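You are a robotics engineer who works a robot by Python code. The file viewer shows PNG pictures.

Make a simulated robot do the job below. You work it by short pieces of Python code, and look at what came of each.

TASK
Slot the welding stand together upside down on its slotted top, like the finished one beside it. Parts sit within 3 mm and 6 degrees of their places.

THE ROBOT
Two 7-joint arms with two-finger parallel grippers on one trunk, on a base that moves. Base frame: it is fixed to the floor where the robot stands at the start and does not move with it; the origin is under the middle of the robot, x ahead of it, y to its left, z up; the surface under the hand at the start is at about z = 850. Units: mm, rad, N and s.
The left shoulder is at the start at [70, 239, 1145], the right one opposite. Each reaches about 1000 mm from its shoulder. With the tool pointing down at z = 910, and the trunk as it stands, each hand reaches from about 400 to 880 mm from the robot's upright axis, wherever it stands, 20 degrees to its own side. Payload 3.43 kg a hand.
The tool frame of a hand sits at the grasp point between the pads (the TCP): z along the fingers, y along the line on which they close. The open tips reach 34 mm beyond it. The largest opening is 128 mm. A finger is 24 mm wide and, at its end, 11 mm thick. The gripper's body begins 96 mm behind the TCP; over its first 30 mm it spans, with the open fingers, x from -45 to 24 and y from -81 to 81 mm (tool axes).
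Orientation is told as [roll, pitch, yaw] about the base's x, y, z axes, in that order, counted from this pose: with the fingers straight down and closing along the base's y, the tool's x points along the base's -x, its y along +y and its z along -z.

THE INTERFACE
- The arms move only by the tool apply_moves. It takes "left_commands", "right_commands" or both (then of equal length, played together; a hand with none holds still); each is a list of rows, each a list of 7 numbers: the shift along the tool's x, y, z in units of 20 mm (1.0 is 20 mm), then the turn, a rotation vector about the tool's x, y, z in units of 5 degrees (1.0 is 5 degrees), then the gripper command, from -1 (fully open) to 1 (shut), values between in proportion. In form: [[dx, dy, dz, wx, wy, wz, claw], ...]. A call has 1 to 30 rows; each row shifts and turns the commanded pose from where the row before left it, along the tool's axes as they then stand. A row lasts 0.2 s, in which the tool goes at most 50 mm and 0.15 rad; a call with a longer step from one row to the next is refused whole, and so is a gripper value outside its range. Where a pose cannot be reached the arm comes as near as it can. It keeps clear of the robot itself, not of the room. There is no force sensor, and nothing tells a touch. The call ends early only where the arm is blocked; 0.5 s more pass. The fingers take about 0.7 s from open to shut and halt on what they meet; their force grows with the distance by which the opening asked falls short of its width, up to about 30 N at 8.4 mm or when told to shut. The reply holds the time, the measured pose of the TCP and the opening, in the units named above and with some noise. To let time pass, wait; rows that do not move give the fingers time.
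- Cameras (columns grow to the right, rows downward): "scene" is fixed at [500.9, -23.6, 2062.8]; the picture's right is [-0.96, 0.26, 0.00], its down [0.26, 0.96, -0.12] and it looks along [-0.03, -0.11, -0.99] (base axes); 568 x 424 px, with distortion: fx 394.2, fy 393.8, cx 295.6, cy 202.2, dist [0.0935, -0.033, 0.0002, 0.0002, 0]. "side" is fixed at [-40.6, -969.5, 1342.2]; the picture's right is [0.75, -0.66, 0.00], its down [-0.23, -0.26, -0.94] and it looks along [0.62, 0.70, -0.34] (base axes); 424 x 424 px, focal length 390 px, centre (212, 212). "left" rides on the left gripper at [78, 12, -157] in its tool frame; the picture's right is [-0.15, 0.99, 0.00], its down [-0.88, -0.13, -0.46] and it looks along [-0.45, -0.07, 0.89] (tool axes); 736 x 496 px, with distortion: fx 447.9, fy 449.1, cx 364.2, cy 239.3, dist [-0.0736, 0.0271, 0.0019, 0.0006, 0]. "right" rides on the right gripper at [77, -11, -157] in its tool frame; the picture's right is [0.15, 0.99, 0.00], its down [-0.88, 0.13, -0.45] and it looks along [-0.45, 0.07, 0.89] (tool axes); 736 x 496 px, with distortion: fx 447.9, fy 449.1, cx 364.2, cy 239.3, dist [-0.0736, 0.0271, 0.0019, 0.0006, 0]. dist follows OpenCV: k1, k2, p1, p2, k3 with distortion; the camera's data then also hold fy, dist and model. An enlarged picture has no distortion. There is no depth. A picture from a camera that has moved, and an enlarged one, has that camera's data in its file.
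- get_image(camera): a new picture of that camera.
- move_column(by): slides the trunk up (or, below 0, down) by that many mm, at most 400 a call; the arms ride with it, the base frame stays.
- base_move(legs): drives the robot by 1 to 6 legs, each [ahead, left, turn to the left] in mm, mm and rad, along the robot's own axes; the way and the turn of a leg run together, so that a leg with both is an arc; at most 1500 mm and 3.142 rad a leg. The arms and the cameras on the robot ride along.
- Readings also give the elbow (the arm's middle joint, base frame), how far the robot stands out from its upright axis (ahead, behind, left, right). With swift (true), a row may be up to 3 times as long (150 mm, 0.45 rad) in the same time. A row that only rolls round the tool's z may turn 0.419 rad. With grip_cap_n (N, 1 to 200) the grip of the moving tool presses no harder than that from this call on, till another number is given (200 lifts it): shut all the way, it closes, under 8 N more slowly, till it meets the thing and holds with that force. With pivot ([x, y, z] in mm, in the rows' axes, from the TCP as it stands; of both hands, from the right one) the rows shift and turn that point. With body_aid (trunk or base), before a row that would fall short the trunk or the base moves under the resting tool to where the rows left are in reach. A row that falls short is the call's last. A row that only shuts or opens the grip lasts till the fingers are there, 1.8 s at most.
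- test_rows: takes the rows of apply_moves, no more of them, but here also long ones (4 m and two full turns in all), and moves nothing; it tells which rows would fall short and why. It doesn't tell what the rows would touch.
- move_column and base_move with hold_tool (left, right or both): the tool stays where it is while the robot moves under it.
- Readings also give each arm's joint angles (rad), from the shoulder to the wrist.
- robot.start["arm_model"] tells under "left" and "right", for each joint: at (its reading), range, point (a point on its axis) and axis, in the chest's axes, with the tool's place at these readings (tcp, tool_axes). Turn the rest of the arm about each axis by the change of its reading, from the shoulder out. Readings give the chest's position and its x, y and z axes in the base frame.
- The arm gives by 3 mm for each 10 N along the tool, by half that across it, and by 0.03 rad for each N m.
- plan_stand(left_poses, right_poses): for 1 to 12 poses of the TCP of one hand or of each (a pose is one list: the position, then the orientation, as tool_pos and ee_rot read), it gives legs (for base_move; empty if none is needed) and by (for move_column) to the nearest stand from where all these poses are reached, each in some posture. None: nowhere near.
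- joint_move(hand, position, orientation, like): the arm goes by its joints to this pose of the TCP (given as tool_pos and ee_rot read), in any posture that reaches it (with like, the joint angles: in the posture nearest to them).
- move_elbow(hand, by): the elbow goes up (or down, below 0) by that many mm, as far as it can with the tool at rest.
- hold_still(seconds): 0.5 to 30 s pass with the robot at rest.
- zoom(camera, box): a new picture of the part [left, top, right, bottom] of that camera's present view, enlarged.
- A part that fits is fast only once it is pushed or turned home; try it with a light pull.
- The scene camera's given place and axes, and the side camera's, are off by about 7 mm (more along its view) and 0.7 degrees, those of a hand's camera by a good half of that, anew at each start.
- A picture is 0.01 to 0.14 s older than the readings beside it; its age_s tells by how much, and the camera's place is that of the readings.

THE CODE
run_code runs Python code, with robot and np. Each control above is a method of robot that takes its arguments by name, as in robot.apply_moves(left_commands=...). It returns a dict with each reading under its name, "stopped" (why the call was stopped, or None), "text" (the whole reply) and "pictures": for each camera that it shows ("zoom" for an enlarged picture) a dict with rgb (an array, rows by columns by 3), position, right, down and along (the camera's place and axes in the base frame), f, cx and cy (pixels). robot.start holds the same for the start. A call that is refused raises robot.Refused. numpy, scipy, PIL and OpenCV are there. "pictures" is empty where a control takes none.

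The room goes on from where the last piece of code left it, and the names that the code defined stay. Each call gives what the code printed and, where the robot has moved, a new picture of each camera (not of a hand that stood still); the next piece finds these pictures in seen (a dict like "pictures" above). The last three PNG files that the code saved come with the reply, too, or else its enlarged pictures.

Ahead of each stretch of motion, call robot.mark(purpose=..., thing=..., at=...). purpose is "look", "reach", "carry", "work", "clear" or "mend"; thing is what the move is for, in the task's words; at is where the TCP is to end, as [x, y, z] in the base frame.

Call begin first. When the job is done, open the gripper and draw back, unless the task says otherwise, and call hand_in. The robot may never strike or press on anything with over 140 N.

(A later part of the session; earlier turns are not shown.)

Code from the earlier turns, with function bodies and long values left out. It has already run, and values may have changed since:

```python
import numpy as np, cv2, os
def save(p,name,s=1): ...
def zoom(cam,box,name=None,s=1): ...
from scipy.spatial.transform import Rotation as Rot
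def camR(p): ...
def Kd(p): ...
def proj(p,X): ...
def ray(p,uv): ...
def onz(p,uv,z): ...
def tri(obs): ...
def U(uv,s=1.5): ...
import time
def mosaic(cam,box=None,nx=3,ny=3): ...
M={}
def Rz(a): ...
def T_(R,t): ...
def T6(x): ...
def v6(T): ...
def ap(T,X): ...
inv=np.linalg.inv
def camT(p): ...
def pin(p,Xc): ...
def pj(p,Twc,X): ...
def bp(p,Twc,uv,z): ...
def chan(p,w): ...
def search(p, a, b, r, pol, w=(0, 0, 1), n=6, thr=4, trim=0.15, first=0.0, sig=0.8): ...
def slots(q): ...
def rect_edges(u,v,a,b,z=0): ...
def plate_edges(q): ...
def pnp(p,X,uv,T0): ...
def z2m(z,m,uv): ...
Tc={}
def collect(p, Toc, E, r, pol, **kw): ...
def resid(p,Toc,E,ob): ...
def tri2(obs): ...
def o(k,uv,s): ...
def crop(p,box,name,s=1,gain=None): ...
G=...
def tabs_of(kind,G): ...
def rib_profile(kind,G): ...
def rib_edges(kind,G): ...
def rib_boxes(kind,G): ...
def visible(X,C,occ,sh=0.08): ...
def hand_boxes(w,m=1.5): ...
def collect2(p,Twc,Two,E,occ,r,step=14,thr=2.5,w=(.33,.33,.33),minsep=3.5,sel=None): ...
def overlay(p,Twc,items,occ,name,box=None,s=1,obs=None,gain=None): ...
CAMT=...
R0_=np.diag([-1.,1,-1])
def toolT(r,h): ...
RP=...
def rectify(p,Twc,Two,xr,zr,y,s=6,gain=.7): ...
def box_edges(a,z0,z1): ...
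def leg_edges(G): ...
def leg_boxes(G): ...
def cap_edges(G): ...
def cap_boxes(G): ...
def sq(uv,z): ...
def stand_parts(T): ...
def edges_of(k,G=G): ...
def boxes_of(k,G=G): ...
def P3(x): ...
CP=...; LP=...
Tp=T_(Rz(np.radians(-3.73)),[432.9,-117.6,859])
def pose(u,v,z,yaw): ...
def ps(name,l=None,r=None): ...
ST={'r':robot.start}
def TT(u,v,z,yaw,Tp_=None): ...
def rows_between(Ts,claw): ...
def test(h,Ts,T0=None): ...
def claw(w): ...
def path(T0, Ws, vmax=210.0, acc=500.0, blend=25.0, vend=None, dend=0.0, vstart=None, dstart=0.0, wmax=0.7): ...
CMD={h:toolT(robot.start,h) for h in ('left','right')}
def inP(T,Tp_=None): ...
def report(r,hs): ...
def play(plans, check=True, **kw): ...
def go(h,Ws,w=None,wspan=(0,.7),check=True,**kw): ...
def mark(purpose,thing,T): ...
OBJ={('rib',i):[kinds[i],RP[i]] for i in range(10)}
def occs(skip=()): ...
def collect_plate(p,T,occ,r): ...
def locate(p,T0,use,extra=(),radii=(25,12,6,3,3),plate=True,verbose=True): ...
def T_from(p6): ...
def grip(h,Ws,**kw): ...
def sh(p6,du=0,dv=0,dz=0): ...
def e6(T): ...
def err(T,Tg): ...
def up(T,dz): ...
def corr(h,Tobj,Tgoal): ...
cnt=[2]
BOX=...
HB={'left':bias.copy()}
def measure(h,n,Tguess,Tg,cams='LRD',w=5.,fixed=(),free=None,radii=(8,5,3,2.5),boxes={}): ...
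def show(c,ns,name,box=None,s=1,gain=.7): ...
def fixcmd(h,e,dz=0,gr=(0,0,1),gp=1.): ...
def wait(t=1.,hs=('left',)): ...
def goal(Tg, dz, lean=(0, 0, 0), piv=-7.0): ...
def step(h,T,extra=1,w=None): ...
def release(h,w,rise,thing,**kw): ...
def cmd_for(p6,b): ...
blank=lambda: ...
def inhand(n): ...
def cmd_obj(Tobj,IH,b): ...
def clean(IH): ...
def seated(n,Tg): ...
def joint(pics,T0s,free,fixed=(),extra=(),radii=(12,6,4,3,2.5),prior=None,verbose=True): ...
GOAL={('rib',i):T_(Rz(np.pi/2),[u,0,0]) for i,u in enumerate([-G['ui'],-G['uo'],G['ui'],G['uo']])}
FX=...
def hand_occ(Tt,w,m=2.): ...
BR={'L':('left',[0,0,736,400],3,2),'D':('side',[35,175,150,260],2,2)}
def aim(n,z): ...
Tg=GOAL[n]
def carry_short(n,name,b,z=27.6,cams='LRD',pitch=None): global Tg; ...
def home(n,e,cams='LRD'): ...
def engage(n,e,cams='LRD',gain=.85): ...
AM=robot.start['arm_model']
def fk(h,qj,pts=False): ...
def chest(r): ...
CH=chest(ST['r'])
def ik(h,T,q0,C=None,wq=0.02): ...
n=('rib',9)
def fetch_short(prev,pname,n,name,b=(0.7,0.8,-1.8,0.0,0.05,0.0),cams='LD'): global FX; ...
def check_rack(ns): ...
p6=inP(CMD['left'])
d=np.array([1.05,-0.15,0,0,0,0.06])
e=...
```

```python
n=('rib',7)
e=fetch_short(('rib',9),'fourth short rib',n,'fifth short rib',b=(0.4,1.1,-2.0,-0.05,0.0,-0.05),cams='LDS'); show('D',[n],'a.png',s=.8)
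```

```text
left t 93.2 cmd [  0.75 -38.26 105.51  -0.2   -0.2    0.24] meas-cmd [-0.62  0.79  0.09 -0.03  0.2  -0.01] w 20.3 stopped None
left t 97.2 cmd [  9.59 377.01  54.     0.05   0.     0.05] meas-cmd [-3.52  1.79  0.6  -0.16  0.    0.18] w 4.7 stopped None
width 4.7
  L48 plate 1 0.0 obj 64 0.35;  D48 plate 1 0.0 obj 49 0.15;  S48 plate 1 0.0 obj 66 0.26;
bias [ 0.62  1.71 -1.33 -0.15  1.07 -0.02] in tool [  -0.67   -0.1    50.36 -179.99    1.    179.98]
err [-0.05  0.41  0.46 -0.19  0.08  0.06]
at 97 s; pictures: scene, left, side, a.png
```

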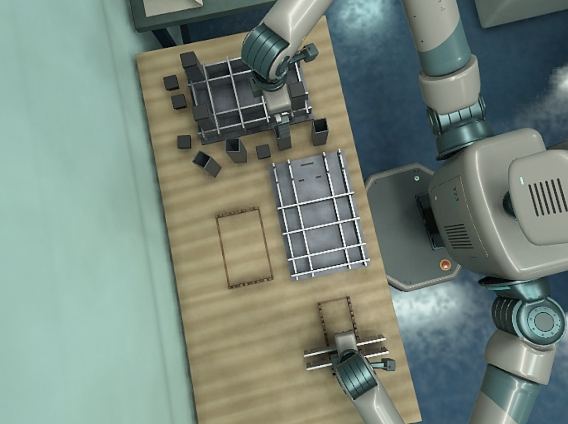

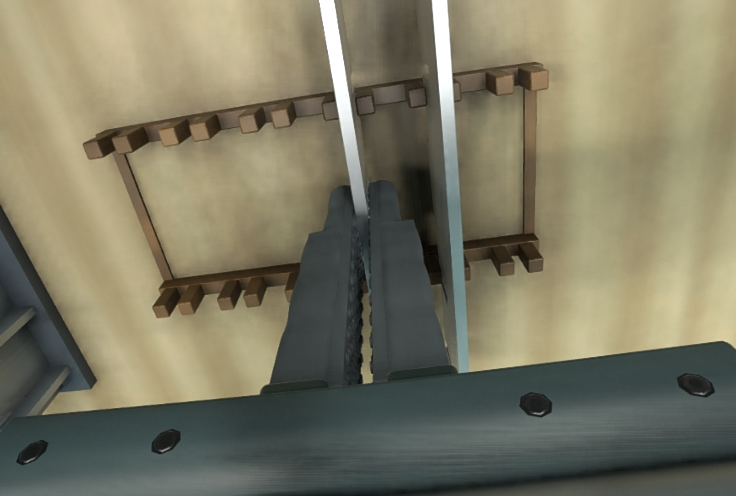

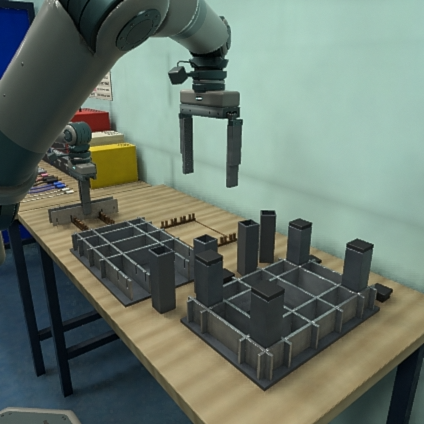

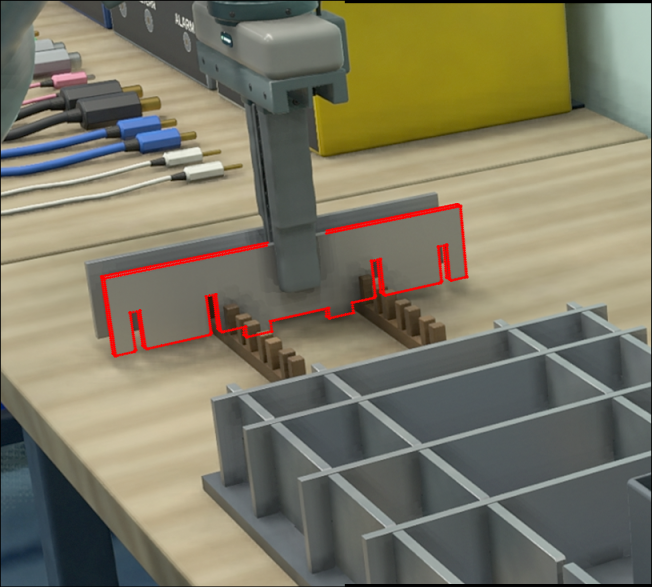

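```python
def carry_short(n,name,b,IH,z=28.5,cams='LRD',dv0=0.):
    global Tg
    IH=T_(Rot.from_euler('xyz',[-179.8,IH[2],180],degrees=True).as_matrix(),[IH[0],0,IH[1]])
    Tg=GOAL[n]; Wh=cmd_obj(aim(n,z),IH,np.array(b)); g0=inP(CMD['left']); h0=inP(Wh); print(h0)
    mark('carry',name,sh(h0,0,0,-z))
    go('left',[sh(g0,0,dv0,4),sh(g0,0,dv0,78),sh(h0,0,0,76-z),Wh],blend=[1,30,14],vstart=55,dstart=22,vend=45,dend=56-z)
    HB['left']=np.array(b)
    return measure('left',n,aim(n,z),Tg,cams=cams,fixed=FX)
e=carry_short(n,'fifth short rib',[-0.3,0.3,-1.0,-0.05,0.2,-0.28],(-0.3,50.2,0.),dv0=-0.6); show('D',[n],'a.png',s=.8)
```

```text
[  -0.15 -114.01   79.7    -0.15   -0.2     0.28]
left t 101.6 cmd [  -0.15 -114.01   79.7    -0.15   -0.2     0.28] meas-cmd [-0.97 -1.01 -0.4   0.15  0.09 -0.05] w 4.7 stopped None
  L49 plate 30 0.17 obj 72 0.18;  R49 plate 39 0.03 obj 79 0.26;  D49 plate 1 0.0 obj 82 0.12;
bias [ 0.45  0.06 -1.72 -0.03  0.26 -0.35] in tool [  -0.42    0.01   50.11 -179.73    0.08  180.  ]
err [ 0.67 -0.41 27.87  0.09 -0.02 -0.06]
at 102 s; pictures: scene, left, side, a.png
```

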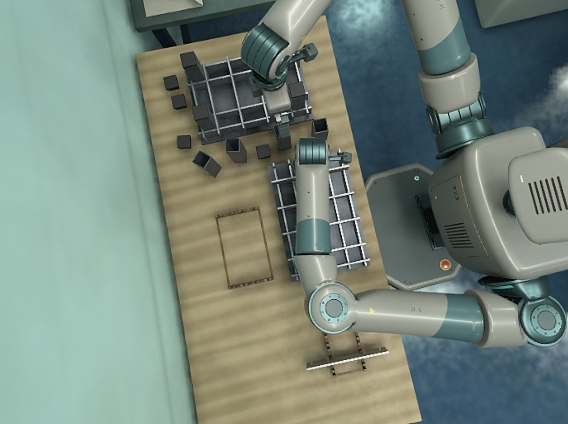

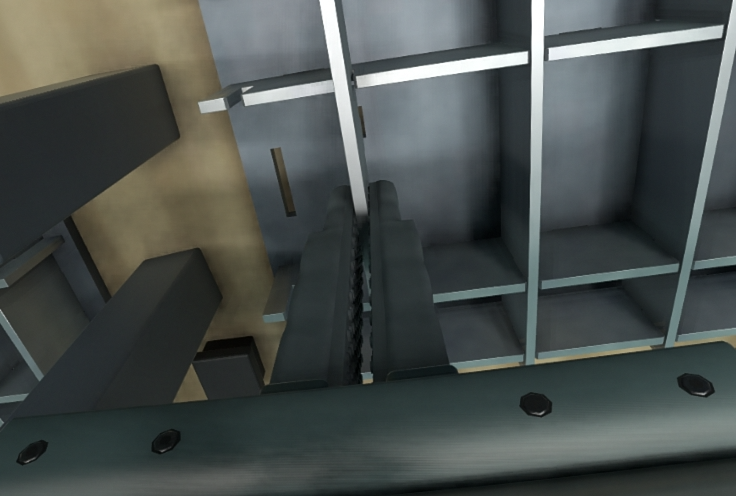

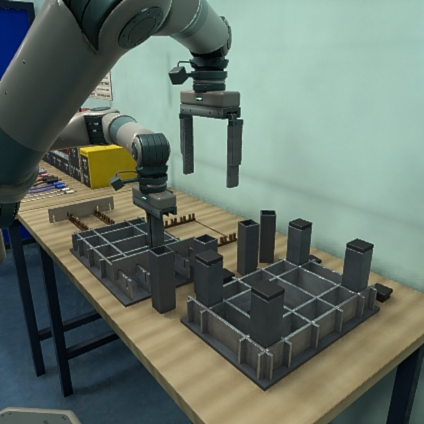

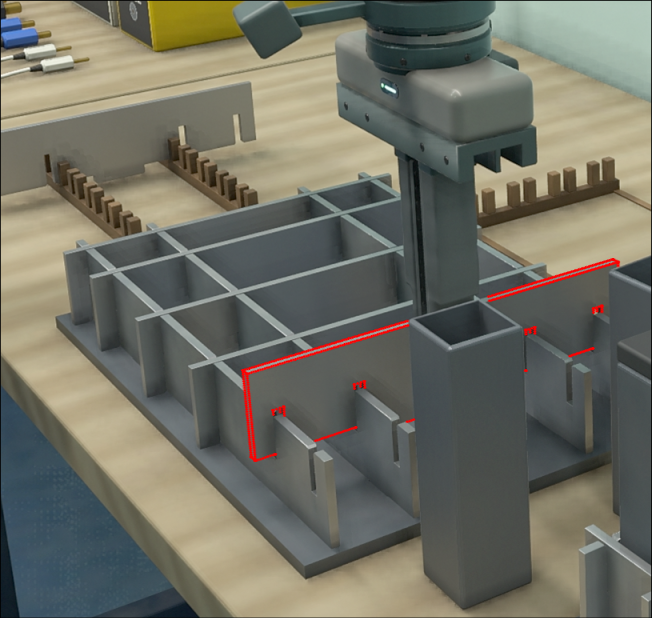

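```python
e=engage(n,e)
if e[2]<22: e=home(n,e)
if abs(e[2])<0.6:
    n=('rib',8)
    r=release('left',20,51,'fifth short rib',vmax=150,acc=400)
    seated(('rib',7),GOAL['rib',7]); FX=FX+[('rib',7)]
    b=np.array((0.3,1.6,-1.7,-0.1,0.0,-0.05)); c=OBJ[n][1][:3,3]; Wg=cmd_for([c[0],c[1],52,0,0,0],b); mark('reach','last short rib',Wg); HB['left']=b
    g0=inP(Wg); r=grip('left',[sh(inP(CMD['left']),1,25,11),sh(g0,0,0,66),Wg],blend=[22,15],vend=90,dend=25)
    save(zoom('side',[40,165,135,245]),'a.png',1.5)
```

```text
left t 102.8 cmd [  -0.78 -113.75   71.83   -0.15   -0.2     0.31] meas-cmd [-1.75 -1.16  1.67 -0.08  0.09 -0.08] w 4.7 stopped None
  L50 plate 29 0.16 obj 66 0.16;  R50 plate 26 0.02 obj 79 0.34;  D50 plate 1 0.0 obj 77 0.16;
bias [-0.14  0.3  -1.07 -0.17  0.22 -0.36] in tool [  -0.42    0.     50.07 -179.74    0.14  179.99]
err [-0.51 -0.04 20.69 -0.06 -0.13 -0.03]
left t 104.2 cmd [  -0.58 -113.73   49.44   -0.15   -0.2     0.31] meas-cmd [-2.04  0.12  3.66 -0.08  0.2  -0.08] w 4.9 stopped None
  L51 plate 24 0.2 obj 62 0.27;  R51 plate 6 0.06 obj 66 0.2;  D51 plate 1 0.0 obj 72 0.17;
bias [ 0.22  0.65  0.79 -0.22  0.23 -0.41] in tool [  -0.5     0.05   50.27 -179.73    0.03  179.95]
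err [ 0.11  0.33 -0.04 -0.09  0.   -0.05]
left t 105.9 cmd [  -0.58 -113.73  100.44   -0.15   -0.2     0.31] meas-cmd [-2.47 -0.91  1.06  0.04 -0.09  0.15] w 20.1 stopped None
left t 110.6 cmd [  9.65 412.48  53.7    0.1    0.     0.05] meas-cmd [-2.05  1.29  0.4   0.07  0.06 -0.1 ] w 4.7 stopped None
at 111 s; pictures: scene, left, side, a.png
```

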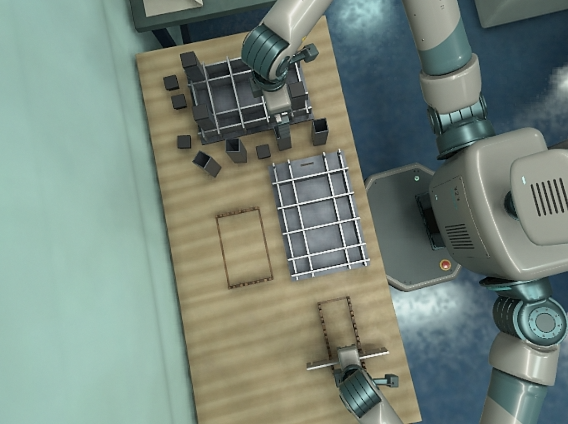

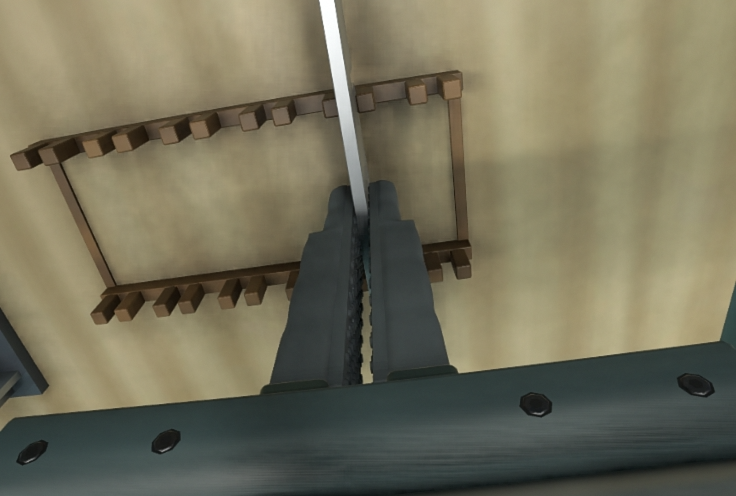

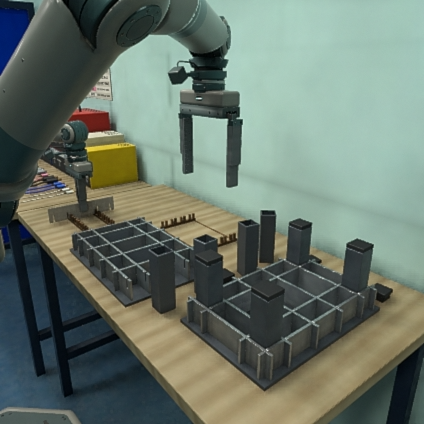

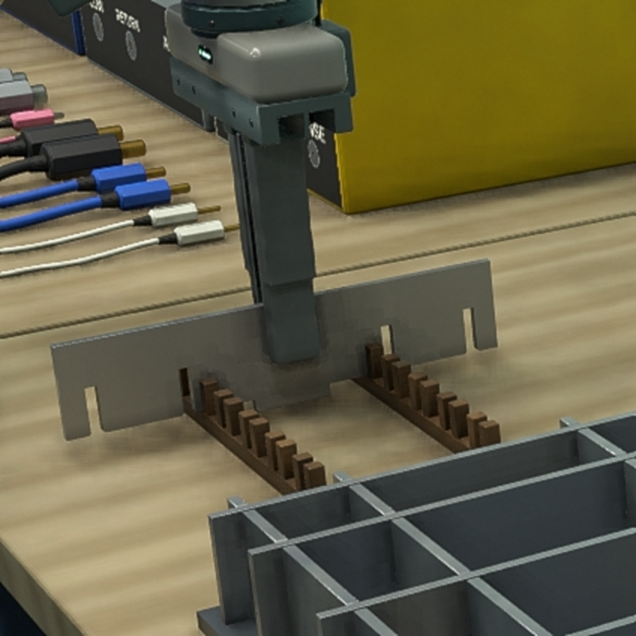

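```python
PK=(G['uo']+G['ui'])/2,(G['v1']+G['v2'])/2
legyaw=[np.degrees(v6(T)[5]) for T in LP]; capyaw=[np.degrees(v6(T)[5]) for T in CP]
PL={'legs':[TT(T[0,3],T[1,3],z,y) for T,y in zip(LP,legyaw) for z in (130,205)]+[TT(su*PK[0],sv*PK[1],z,0) for su in (-1,1) for sv in (-1,1) for z in (138,205)],
    'caps':[TT(T[0,3],T[1,3],z,y) for T,y in zip(CP,capyaw) for z in (41,215)]+[TT(su*PK[0],sv*PK[1],215,0) for su in (-1,1) for sv in (-1,1)]}
rg=np.array(AM['right']['range'])
def reach(Ts,dx,dy,dz):
    C=T_(np.eye(3),[dx,dy,dz])@CH; out=[]
    for T in Ts:
        x,a,b=ik('right',T,[1.75,.4,-1.45,1.5,-1.45,1.7,-1.5],C); out.append((a+b*300,np.minimum(x-rg[:,0],rg[:,1]-x)))
    return round(max(o_[0] for o_ in out),1),np.min([o_[1] for o_ in out],0)
for d in [(0,0,0),(0,-150,0),(0,-200,0),(50,-150,0),(50,-200,30),(80,-100,30),(0,-250,30)]:
    print(d,reach(PL['legs'],*d),reach(PL['caps'],*d))
save(zoom('scene',[300,60,568,400]),'a.png',1.5); save(zoom('side',[0,200,250,424]),'b.png',1.5)
```

```text
(0, 0, 0) (np.float64(39.2), array([0.17, 0.6 , 0.05, 0.05, 1.33, 0.14, 0.82])) (np.float64(134.3), array([0.19, 0.61, 0.14, 0.05, 1.28, 0.13, 0.05]))
(0, -150, 0) (np.float64(18.6), array([0.4 , 0.25, 0.05, 0.05, 1.35, 0.2 , 1.15])) (np.float64(37.1), array([1.07, 0.26, 0.96, 0.13, 1.27, 0.19, 0.05]))
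(0, -200, 0) (np.float64(6.3), array([0.37, 0.14, 0.05, 0.05, 1.35, 0.21, 1.22])) (np.float64(8.9), array([1.07, 0.14, 1.  , 0.2 , 1.27, 0.19, 0.05]))
(50, -150, 0) (np.float64(71.9), array([0.05, 0.21, 0.05, 0.05, 1.37, 0.21, 0.89])) (np.float64(14.4), array([0.05, 0.22, 0.18, 0.05, 1.27, 0.17, 0.06]))
(50, -200, 30) (np.float64(64.8), array([0.05, 0.1 , 0.05, 0.05, 1.34, 0.26, 0.44])) (np.float64(0.9), array([0.79, 0.11, 0.92, 0.05, 1.21, 0.21, 0.21]))
(80, -100, 30) (np.float64(116.9), array([0.09, 0.27, 0.05, 0.05, 1.35, 0.24, 0.88])) (np.float64(81.8), array([0.06, 0.29, 0.05, 0.05, 1.2 , 0.2 , 0.05]))
(0, -250, 30) (np.float64(9.5), array([1.  , 0.05, 0.99, 0.07, 1.33, 0.27, 1.29])) (np.float64(3.7), array([0.97, 0.05, 0.97, 0.25, 1.22, 0.23, 0.16]))
at 111 s; pictures: a.png, b.png
```

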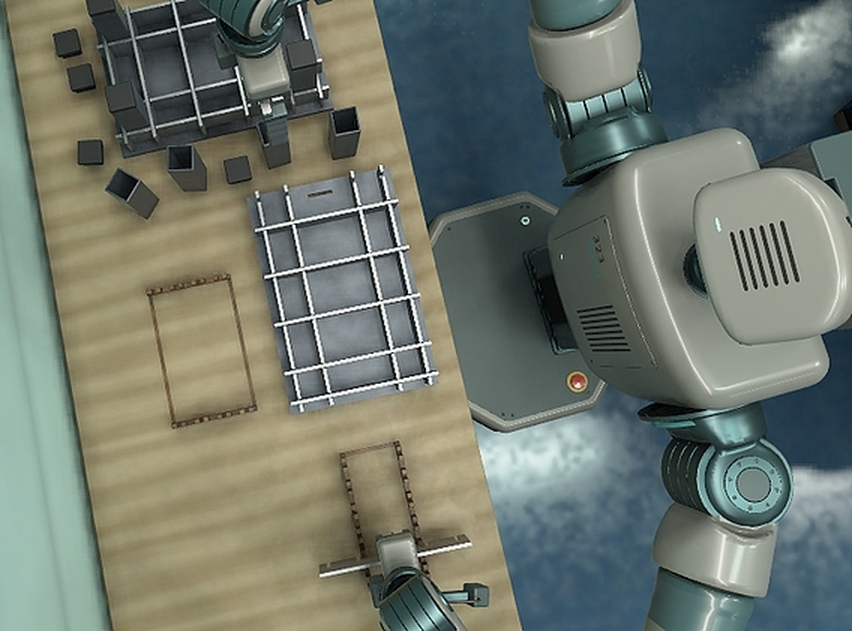

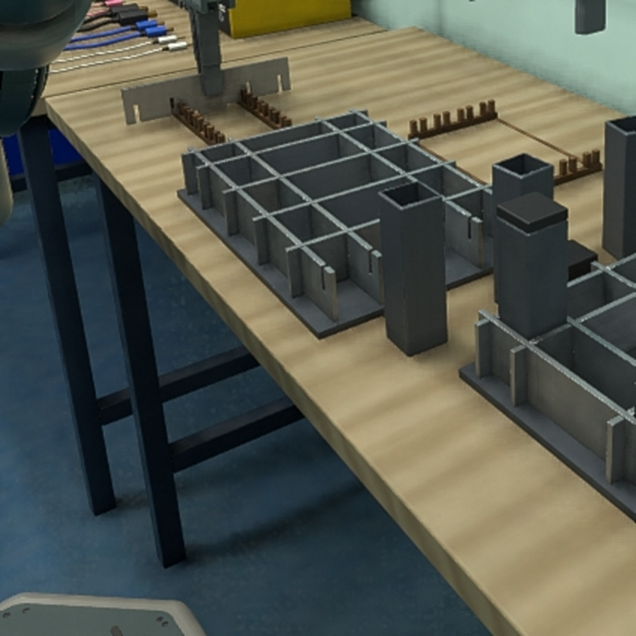

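```python
Sx=seen['scene'] if 'scene' in seen else robot.get_image(camera='scene')['pictures']['scene']
sc_=robot.get_image(camera='scene')['pictures']['scene']
for z in (0,400,800): print(z,onz(sc_,[[480,26],[568,14],[476,0],[560,135]],z)[:,:2].round(0).tolist())
print('base',onz(sc_,[[367,180],[412,164],[383,272],[408,291],[450,284]],250)[:,:2].round(0).tolist())
print('table',onz(sc_,[[137,54],[330,20],[415,390]],851)[:,:2].round(0).tolist())
crit=[TT(LP[0][0,3],LP[0][1,3],130,0),TT(-PK[0],-PK[1],138,0),TT(-PK[0],PK[1],138,0),TT(-PK[0],PK[1],215,0),TT(PK[0],PK[1],215,0),TT(CP[3][0,3],CP[3][1,3],215,0),TT(CP[1][0,3],CP[1][1,3],215,-10),TT(CP[3][0,3],CP[3][1,3],41,0)]
def reach2(Ts,dx,dy,th,dz,full=False):
    C=T_(Rz(th),[dx,dy,dz])@CH; out=[]
    for T in Ts:
        x,a,b=ik('right',T,[1.75,.4,-1.45,1.5,-1.45,1.7,-1.7],C); out.append((a+b*300,np.minimum(x-rg[:,0],rg[:,1]-x)))
        if full: print(inP(T)[:3],x,round(a,1))
    return round(max(o_[0] for o_ in out),1),np.min([o_[1] for o_ in out],0)
t=time.time()
for th in (0,.2,.35):
    for dx in (-60,-30,0,30):
        for dy in (-200,-260,-320):
            a,m=reach2(crit,dx,dy,th,0)
            if a<1: print(th,dx,dy,a,m)
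print(time.time()-t)
```

```text
0 [[-775.0, -922.0], [-1230.0, -852.0], [-797.0, -1067.0], [-981.0, -238.0]]
400 [[-527.0, -747.0], [-894.0, -692.0], [-545.0, -865.0], [-694.0, -196.0]]
800 [[-280.0, -573.0], [-559.0, -531.0], [-294.0, -663.0], [-406.0, -155.0]]
base [[96.0, -245.0], [-125.0, -262.0], [148.0, 177.0], [66.0, 285.0], [-122.0, 303.0]]
table [[822.0, -751.0], [200.0, -703.0], [276.0, 449.0]]
0.2 -60 -260 0.0 [1.13 0.25 1.   0.11 1.28 0.19 0.1 ]
0.2 -60 -320 0.0 [1.13 0.05 1.   0.2  1.28 0.19 0.24]
0.2 -30 -320 0.0 [1.11 0.09 1.   0.12 1.28 0.17 0.37]
0.2 0 -320 0.0 [1.1  0.07 1.   0.05 1.28 0.16 0.46]
0.35 -60 -320 0.0 [1.14 0.28 1.   0.09 1.29 0.15 0.33]
70.9473204612732
at 111 s; pictures: none, as the robot has not moved
```

```python
save(zoom('scene',[420,0,568,150]),'a.png',1.5)
save(zoom('side',[0,330,130,424]),'b.png',1.2)
print(reach2(crit,-50,-280,.2,0,True))
print(reach2(crit,-10,-230,0,0,True))
```

```text
[ -52.4  -231.25  130.  ] [ 1.73  0.68 -1.47  2.4  -1.34  1.61 -1.14] 0.0
[ -76.84 -136.84  138.  ] [ 1.75  0.41 -1.48  2.28 -1.34  1.59 -1.  ] 0.0
[-76.84 136.84 138.  ] [ 1.72 -0.2  -1.5   1.48 -1.43  1.63 -1.18] 0.0
[-76.84 136.84 215.  ] [ 1.84 -0.21 -1.43  1.41 -1.32  1.69 -1.22] 0.0
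[ 76.84 136.84 215.  ] [ 1.8  -0.2  -1.46  0.99 -1.41  1.75 -1.66] 0.0
[ 360.78 -499.83  215.  ] [ 1.81  0.75 -1.55  0.82 -1.57  1.82 -2.8 ] 0.0
[ 355.95 -305.56  215.  ] [ 1.78  0.49 -1.52  0.85 -1.52  1.81 -2.33] 0.0
[ 360.78 -499.83   41.  ] [ 1.55  0.82 -1.56  0.96 -1.58  1.56 -2.73] 0.0
(np.float64(0.0), array([1.12, 0.19, 1.  , 0.11, 1.29, 0.18, 0.2 ]))
[ -52.4  -231.25  130.  ] [ 1.73  0.58 -1.46  2.42 -1.34  1.6  -1.22] 0.0
[ -76.84 -136.84  138.  ] [ 1.76  0.3  -1.46  2.32 -1.33  1.57 -1.04] 0.0
[-76.84 136.84 138.  ] [ 1.74 -0.32 -1.48  1.58 -1.41  1.61 -1.16] 0.0
[-76.84 136.84 215.  ] [ 1.88 -0.32 -1.4   1.52 -1.28  1.66 -1.2 ] 0.0
[ 76.84 136.84 215.  ] [ 1.82 -0.3  -1.43  1.1  -1.38  1.73 -1.64] 0.0
[ 360.78 -499.83  215.  ] [ 1.79  0.54 -1.55  0.71 -1.55  1.81 -2.91] 0.0
[ 355.95 -305.56  215.  ] [ 1.78  0.32 -1.51  0.81 -1.51  1.8  -2.4 ] 0.0
[ 360.78 -499.83   41.  ] [ 1.56  0.62 -1.57  0.87 -1.58  1.56 -2.83] 0.0
(np.float64(0.0), array([1.09, 0.08, 1.  , 0.09, 1.28, 0.2 , 0.09]))
at 111 s; pictures: a.png, b.png
```

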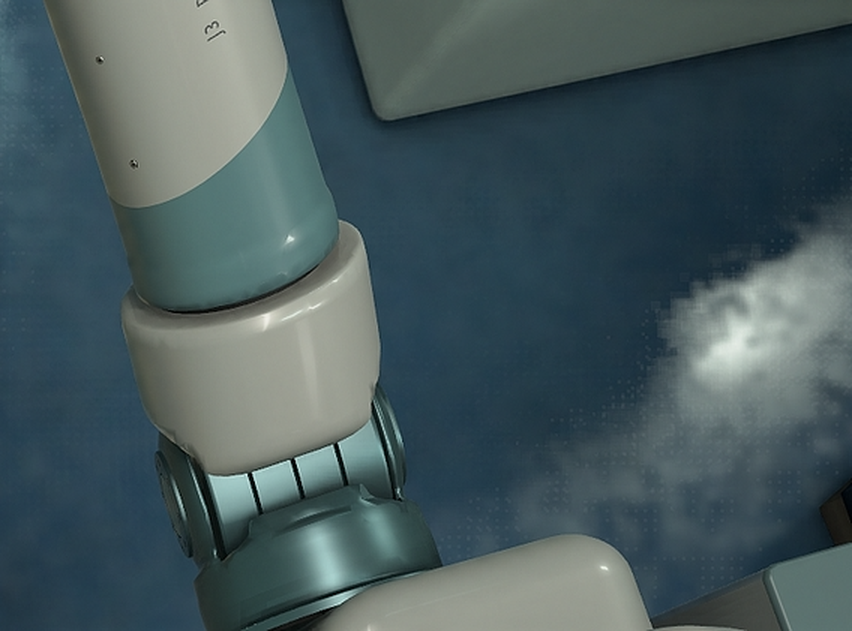

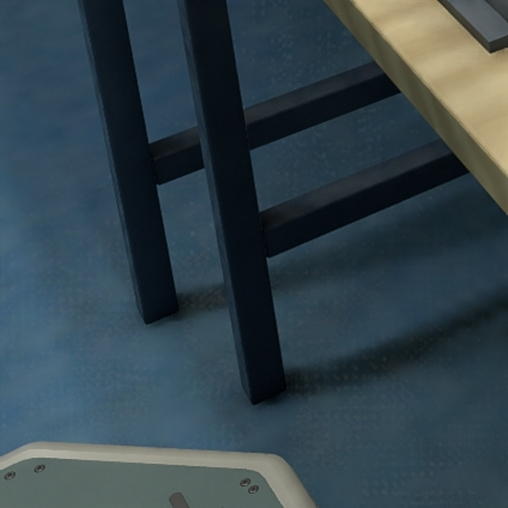

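```python
qr=np.array(ST['r']['right_joint angles'])
TW=TT(LP[3][0,3],LP[3][1,3],262,legyaw[3])
x,a,b=ik('right',TW,[1.9,.6,-1.6,1.2,-1.55,1.8,-1.8]); print(x,a,b)
for f in np.linspace(0,1,11):
    X,P=fk('right',qr+(x-qr)*f,True); X=CH@X; print(X[:3,3].round(0),X[:3,2].round(2),ap(CH,P[3]).round(0),ap(CH,P[5]).round(0))
```

```text
[ 1.88  0.65 -1.56  1.14 -1.42  1.86 -1.84] 1.1491890661527028e-05 8.251495740813815e-08
[ 466. -373. 1162.] [ 0.  0. -1.] [ 177. -549. 1422.] [ 465. -373. 1398.]
[ 455. -467. 1173.] [ 0.1   0.08 -0.99] [ 114. -597. 1379.] [ 433. -487. 1407.]
[ 441. -540. 1153.] [ 0.16  0.18 -0.97] [  75. -633. 1316.] [ 403. -583. 1382.]
[ 438. -583. 1110.] [ 0.2   0.29 -0.94] [  64. -657. 1245.] [ 391. -652. 1331.]
[ 455. -594. 1058.] [ 0.2  0.4 -0.9] [  84. -668. 1178.] [ 409. -688. 1269.]
[ 491. -575. 1012.] [ 0.16  0.48 -0.86] [ 129. -664. 1125.] [ 454. -689. 1216.]
[ 540. -534.  985.] [ 0.09  0.52 -0.85] [ 193. -648. 1097.] [ 519. -656. 1186.]
[ 592. -480.  983.] [ 0.01  0.49 -0.87] [ 265. -619. 1097.] [ 590. -596. 1188.]
[ 640. -425. 1005.] [-0.04  0.4  -0.92] [ 331. -579. 1127.] [ 651. -518. 1221.]
[ 679. -377. 1051.] [-0.05  0.23 -0.97] [ 383. -529. 1183.] [ 692. -431. 1280.]
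[ 707. -342. 1121.] [ 0. -0. -1.] [ 411. -473. 1257.] [ 707. -342. 1357.]
at 111 s; pictures: none, as the robot has not moved
```

```python
TW=TT(LP[3][0,3],LP[3][1,3],292,legyaw[3])
x,a,b=ik('right',TW,[1.95,.6,-1.6,1.2,-1.55,1.8,-1.8]); print(x,a,b)
mark('reach','first leg',TW)
ori=Rot.from_matrix(TW[:3,:3]@R0_.T).as_euler('xyz')
try:
    r=robot.joint_move(hand='right',position=[float(a) for a in TW[:3,3]],orientation=[float(a) for a in ori],like=[float(a) for a in x])
    CMD['right']=TW.copy(); report(r,['right','left']); print(r['text'])
except robot.Refused as ex: print('refused',ex)
```

```text
[ 1.93  0.62 -1.56  1.09 -1.41  1.9  -1.86] 3.102009410151351e-05 1.4154969517956707e-07
right t 118.1 cmd [ 287.9  -206.56  292.      0.      0.    -41.42] meas-cmd [-0.58  0.51  0.   -0.06  0.17  0.06] w 128.2 stopped None
left t 118.1 cmd [  9.65 412.48  53.7    0.1    0.     0.05] meas-cmd [-0.84  1.17  1.4   0.07  0.06 -0.04] w 4.7 stopped None
time_s: 118.1
left_tool_pos: [468.6, 294.6, 914.1]
left_ee_rot: [0.003, 0.001, -0.065]
left_width: 4.7
left_joint angles: [1.609, 1.052, -1.593, 2.25, -1.552, 1.567, -2.009]
left_elbow: [310.2, 594.6, 1154.4]
right_tool_pos: [706.2, -341.9, 1151.0]
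right_ee_rot: [-0.001, 0.003, -0.787]
right_width: 128.2
right_joint angles: [1.974, 0.637, -1.639, 1.112, -1.349, 1.864, -1.857]
right_elbow: [405.1, -469.4, 1284.1]
trunk travel left (down, up): [-625.0, 315.0]
robot x, y, heading: [-0.4, -0.8, -0.001]
stands out: [774.0, 299.0, 665.0, 540.0]
chest position: [4.6, -0.1, 1144.7]
chest axes: [[1.0, 0.0, -0.0041], [0.0, 1.0, -0.0003], [0.0041, 0.0003, 1.0]]
at 118 s; pictures: scene, right, side
```

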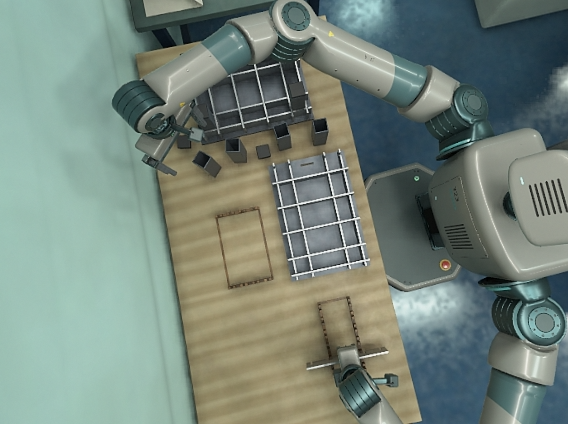

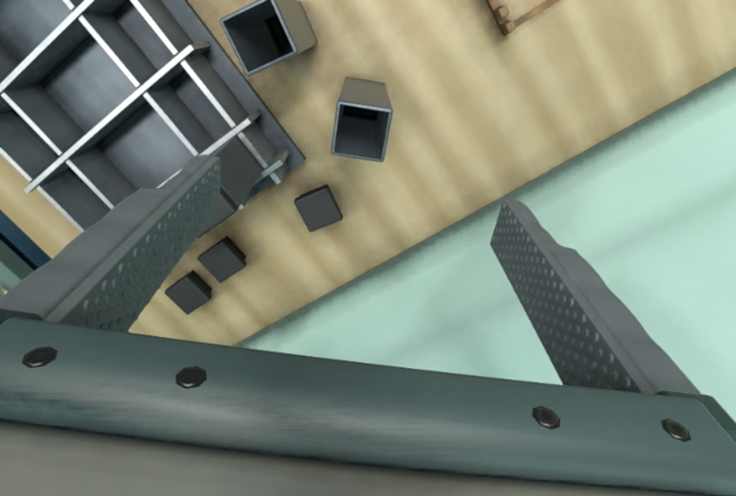

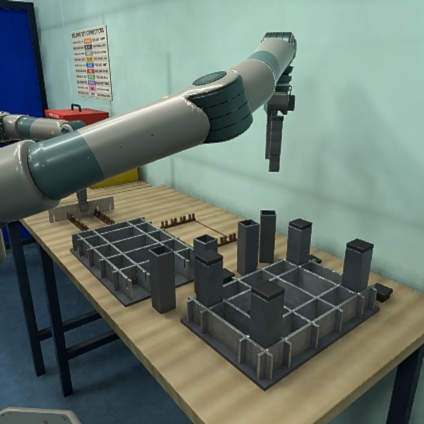

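```python
BOX['D']=('side',[90,200,230,310],2,2)
e=carry_short(n,'last short rib',[0.1,0.3,-1.2,-0.1,0.22,-0.38],(-0.2,50.0,0.),cams='LDS'); show('D',[n],'a.png',s=.8)
```

```text
[  -0.45 -160.33   79.7    -0.1    -0.22    0.38]
left t 123.5 cmd [  -0.45 -160.33   79.7    -0.1    -0.22    0.38] meas-cmd [-0.47 -0.78  0.2  -0.13  0.11  0.14] w 4.7 stopped None
  L52 plate 12 0.07 obj 67 0.18;  D52 plate 1 0.0 obj 44 0.11;  S52 plate 21 0.13 obj 49 0.31;
bias [ 0.53 -0.77 -1.95 -0.21  0.21 -0.01] in tool [   0.54    0.06   47.96  179.82   -0.15 -179.96]
err [-0.45 -1.3  29.8  -0.49  0.14  0.33]
at 124 s; pictures: scene, left, side, a.png
```

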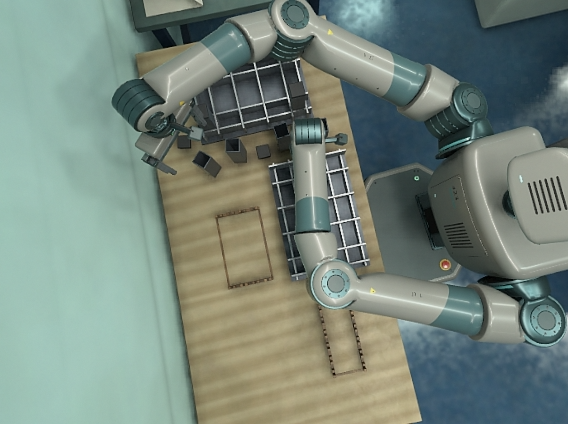

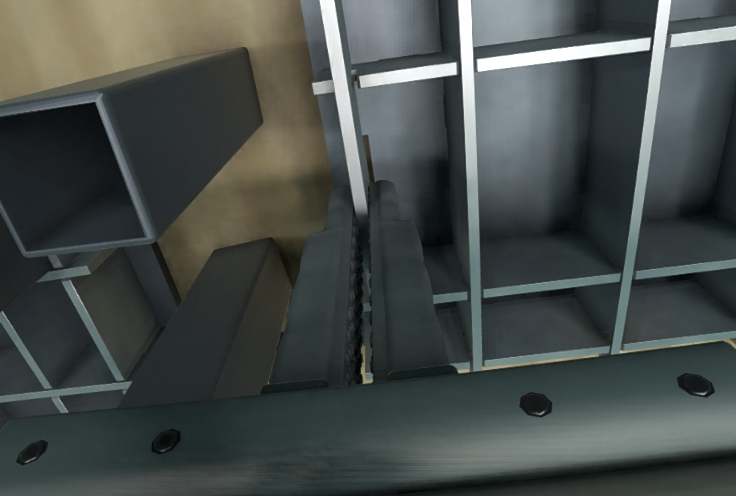

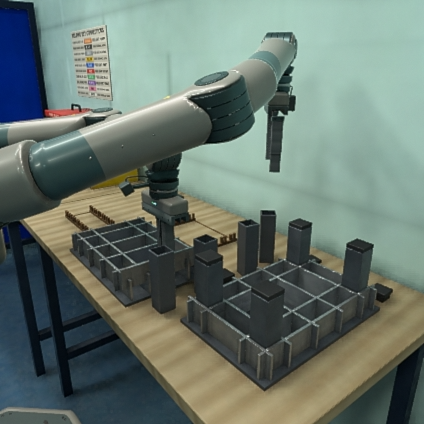

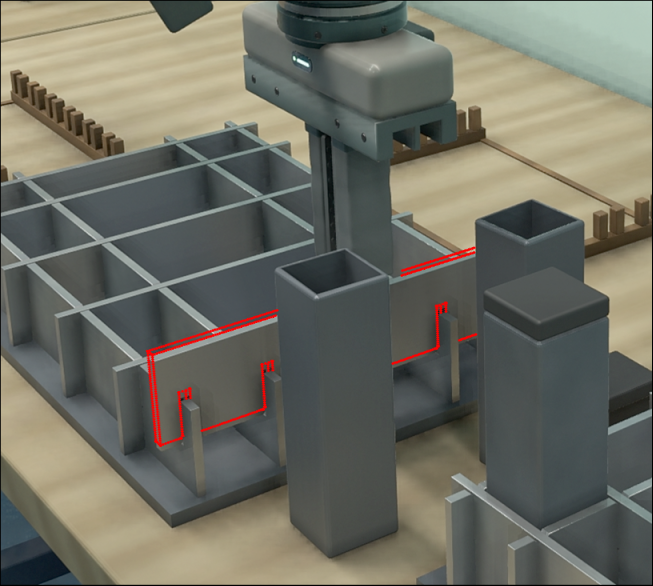

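```python
OBJ[n][1]=ST['Tt']@T_(Rot.from_euler('xyz',[-179.73,0,180],degrees=True).as_matrix(),[0,0,50.])
s=joint(ST['ks'],Tc,[n],fixed=FX,extra=[hand_occ(ST['Tt'],5.)],radii=(4,3,2.5))
e=err(OBJ[n][1],Tg); print(e,e6(inv(Tc[ST['ks'][0]]@inv(CAMT['left']))@OBJ[n][1])); show('D',[n],'a.png',[150,280,650,650],s=1.6)
```

```text
L52 plate 12 0.08 obj 67 0.14;  D52 plate 1 0.0 obj 72 0.24;  S52 plate 20 0.13 obj 49 0.23;
[-0.54 -1.42 27.   -0.04 -0.19  0.39] [   0.62   -0.02   50.79 -179.75    0.2   179.99]
at 124 s; pictures: a.png
```

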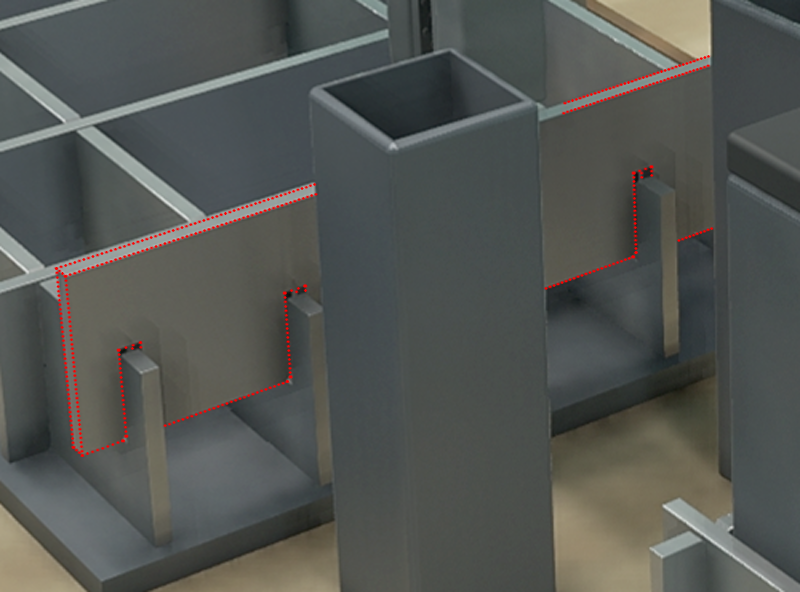

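```python
p6=inP(CMD['left']); d=np.array([0.35,1.1,0,0,0,-0.28])
r=play({'left':([T_from(p6+d+[0,0,z,0,0,0]) for z in (-0.2,-1.5,-4,-6.8)],1.)})
e=measure('left',n,aim(n,20.3),Tg,cams='LDS',fixed=FX,radii=(6,4,3,2.5))
if e[2]<21.8:
    p6=inP(CMD['left']); go('left',[T_from(p6+np.r_[-e[:2]*.4,-e[2]-1.7,0,0,0])],vmax=35,acc=120,vend=18,dend=9)
    e=measure('left',n,aim(n,0.3),Tg,cams='LDS',fixed=FX,radii=(6,4,3,2.5))
show('D',[n],'a.png',s=.9)
```

```text
left t 124.7 cmd [  -0.1  -159.23   72.9    -0.1    -0.22    0.1 ] meas-cmd [-1.07 -1.09 -0.4   0.16  0.22 -0.15] w 4.7 stopped None
  L53 plate 9 0.02 obj 62 0.17;  D53 plate 1 0.0 obj 63 0.21;  S53 plate 22 0.1 obj 47 0.15;
bias [ 0.32 -0.27 -1.68 -0.16  0.26 -0.22] in tool [   0.62    0.03   50.16 -179.75    0.15  179.96]
err [-0.43  0.3  21.06 -0.01 -0.11 -0.07]
left t 126.2 cmd [   0.07 -159.35   50.14   -0.1    -0.22    0.1 ] meas-cmd [-1.52  0.21  2.26  0.16  0.22 -0.15] w 4.7 stopped None
  L54 plate 6 0.08 obj 61 0.25;  D54 plate 1 0.0 obj 58 0.16;  S54 plate 24 0.28 obj 41 0.24;
bias [ 0.21 -0.19  0.43 -0.13  0.24 -0.2 ] in tool [   0.66    0.03   50.51 -179.74    0.03  179.95]
err [-0.4   0.3   0.06  0.03 -0.01 -0.04]
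at 126 s; pictures: scene, left, side, a.png
```

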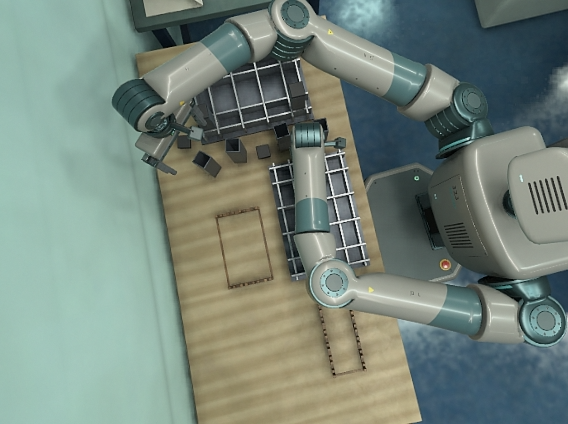

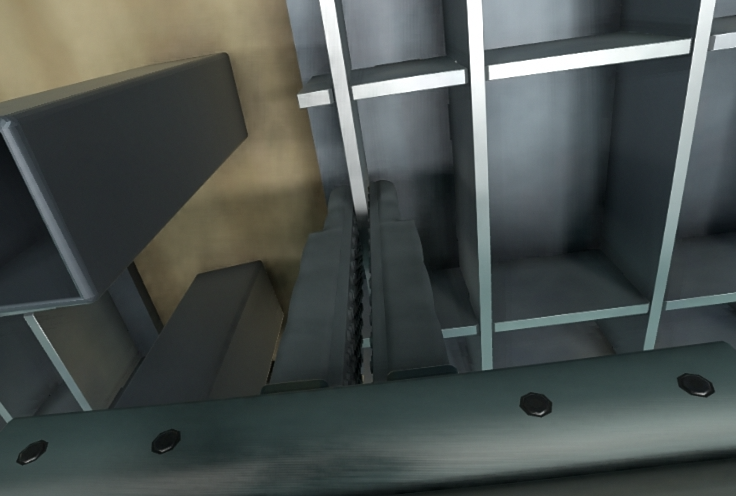

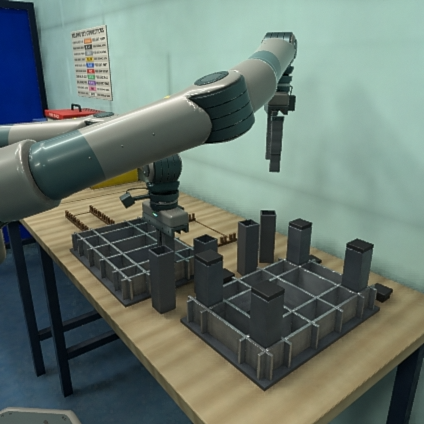

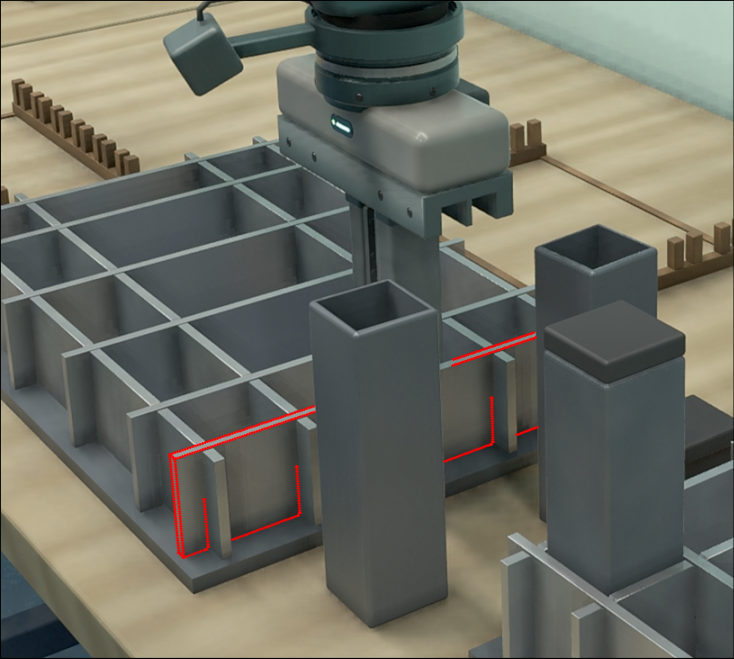

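```python
TB=T_(Rz(0.15),[-30,-260,0])
ql=np.array(ST['r']['left_joint angles']); rgl=np.array(AM['left']['range'])
pts=np.array([ap(Tp,[su*PK[0],sv*PK[1],z]) for su in (-1,1) for sv in (-1,1) for z in (50,140)])
cam0=dict(f=447.9,cx=364.2,cy=239.3)
for pos,yaw,roll,pitch in [((330,300,1150),-25,-25,-5),((330,300,1150),-20,-30,0),((340,290,1130),-15,-35,0),((360,290,1130),-25,-30,-5),((380,280,1130),-20,-35,5)]:
    Tw=T_(Rot.from_euler('xyz',[roll,pitch,yaw],degrees=True).as_matrix()@R0_,pos); Tr=inv(TB)@Tw
    x,a,b=ik('left',Tr,[1.8,1.0,-1.5,1.9,-1.4,1.8,-2.2])
    print(pos,yaw,roll,pitch,'robot frame',Tr[:3,3],x,round(a,1),round(b,3),'elbow',ap(TB@CH,fk('left',x,True)[1][3]))
    print(pj(cam0,Tw@CAMT['left'],pts).round(0).tolist())
```

```text
(330, 300, 1150) -25 -25 -5 robot frame [ 439.64  499.91 1150.  ] [ 1.85  1.37 -1.3   1.77 -0.93  1.96 -2.95] 42.9 0.14 elbow [  49.17  412.09 1186.48]
[[173.0, 265.0], [127.0, 302.0], [292.0, 218.0], [247.0, 262.0], [232.0, 338.0], [195.0, 379.0], [357.0, 315.0], [324.0, 368.0]]
(330, 300, 1150) -20 -30 0 robot frame [ 439.64  499.91 1150.  ] [ 2.07  1.35 -1.61  1.68 -0.85  1.96 -2.95] 33.4 0.109 elbow [  48.83  410.06 1203.97]
[[181.0, 246.0], [130.0, 275.0], [303.0, 216.0], [252.0, 252.0], [227.0, 326.0], [184.0, 362.0], [353.0, 322.0], [312.0, 369.0]]
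(340, 290, 1130) -15 -35 0 robot frame [ 448.04  488.53 1130.  ] [ 1.82  1.35 -1.39  1.61 -0.84  1.96 -2.95] 17.0 0.056 elbow [  57.22  411.56 1181.69]
[[187.0, 206.0], [132.0, 232.0], [309.0, 190.0], [250.0, 223.0], [227.0, 292.0], [180.0, 323.0], [351.0, 304.0], [303.0, 348.0]]
(360, 290, 1130) -25 -30 -5 robot frame [ 467.81  485.54 1130.  ] [ 1.6   1.31 -1.07  1.7  -0.93  1.96 -2.95] 41.6 0.138 elbow [  79.05  409.27 1164.53]
[[185.0, 243.0], [136.0, 278.0], [298.0, 197.0], [245.0, 239.0], [242.0, 320.0], [202.0, 359.0], [363.0, 302.0], [324.0, 354.0]]
(380, 280, 1130) -20 -35 5 robot frame [ 486.09  472.67 1130.  ] [ 1.91  1.23 -1.55  1.54 -0.83  1.96 -2.95] 29.5 0.1 elbow [ 103.84  400.29 1203.63]
[[188.0, 224.0], [131.0, 247.0], [308.0, 192.0], [246.0, 219.0], [226.0, 314.0], [177.0, 344.0], [352.0, 313.0], [301.0, 355.0]]
at 126 s; pictures: none, as the robot has not moved
```

```python
for pos,yaw,roll,pitch in [((400,270,1120),5,-40,0),((420,270,1110),0,-42,0),((430,260,1110),10,-42,5),((420,280,1120),10,-45,0),((450,270,1120),0,-45,5)]:
    Tw=T_(Rot.from_euler('xyz',[roll,pitch,yaw],degrees=True).as_matrix()@R0_,pos); Tr=inv(TB)@Tw
    x,a,b=ik('left',Tr,[1.8,1.0,-1.5,1.7,-1.0,1.8,-2.2])
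    print(pos,yaw,roll,pitch,'robot frame',Tr[:3,3],x,round(a,1),round(b,3),'elbow',ap(TB@CH,fk('left',x,True)[1][3]))
    print(pj(cam0,Tw@CAMT['left'],pts).round(0).tolist())
```

```text
(400, 270, 1120) 5 -40 0 robot frame [ 504.37  459.79 1120.  ] [ 1.76  1.32 -1.39  1.53 -0.83  1.76 -2.78] 0.0 0.0 elbow [  72.19  409.71 1177.01]
[[160.0, 28.0], [89.0, 38.0], [306.0, 46.0], [229.0, 62.0], [188.0, 140.0], [129.0, 160.0], [319.0, 188.0], [258.0, 220.0]]
(420, 270, 1110) 0 -42 0 robot frame [ 524.15  456.8  1110.  ] [ 1.71  1.26 -1.37  1.43 -0.82  1.8  -2.89] 0.0 0.0 elbow [ 101.33  403.99 1174.49]
[[172.0, 47.0], [104.0, 59.0], [307.0, 47.0], [228.0, 64.0], [203.0, 157.0], [146.0, 177.0], [329.0, 193.0], [266.0, 225.0]]
(430, 260, 1110) 10 -42 5 robot frame [ 532.54  445.42 1110.  ] [ 1.73  1.26 -1.39  1.47 -0.82  1.72 -2.69] 0.0 0.0 elbow [  97.77  404.76 1175.5 ]
[[173.0, -25.0], [95.0, -28.0], [325.0, 6.0], [240.0, 7.0], [188.0, 100.0], [123.0, 110.0], [319.0, 163.0], [250.0, 185.0]]
(420, 280, 1120) 10 -45 0 robot frame [ 525.64  466.69 1120.  ] [ 1.73  1.32 -1.38  1.46 -0.79  1.7  -2.78] 0.0 0.0 elbow [  74.41  409.62 1173.01]
[[182.0, -35.0], [109.0, -31.0], [326.0, -8.0], [243.0, 2.0], [205.0, 86.0], [145.0, 101.0], [330.0, 145.0], [264.0, 170.0]]
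(450, 270, 1120) 0 -45 5 robot frame [ 553.81  452.32 1120.  ] [ 1.7   1.14 -1.35  1.25 -0.79  1.9  -2.87] 0.0 0.0 elbow [ 147.56  389.9  1177.93]
[[203.0, 33.0], [137.0, 36.0], [335.0, 29.0], [256.0, 34.0], [223.0, 143.0], [165.0, 156.0], [344.0, 179.0], [278.0, 202.0]]
at 126 s; pictures: none, as the robot has not moved
```

```python
seated(('rib',8),GOAL['rib',8]); FX=FX+[('rib',8)]
Tw=T_(Rot.from_euler('xyz',[-42,0,0],degrees=True).as_matrix()@R0_,[410,270,1115]); Tpark=inv(TB)@Tw
p6=inP(CMD['left']); mark('clear','last short rib',Tpark)
Ts,pk=path(CMD['left'],[sh(p6,0,0,85),Tpark],blend=35,vmax=230)
cl=[claw(20)]+[claw(20)+(-1-claw(20))*float(np.clip((a-1.15)/.6,0,1)) for a in pk]
r=play({'left':([CMD['left'].copy()]+Ts,cl)}); print(r['left_joint angles'],r['left_elbow'],r['stands out'])
```

```text
left t 132.1 cmd [ 43.72 579.97 256.   -42.     0.    -4.86] meas-cmd [-2.11 -0.93  1.5   0.06  0.06 -0.34] w 128.0 stopped None
[1.463, 1.264, -1.014, 1.487, -0.876, 1.871, -2.806] [226.5, 637.7, 1153.2] [774.0, 299.0, 714.0, 542.0]
at 132 s; pictures: scene, left, side
```

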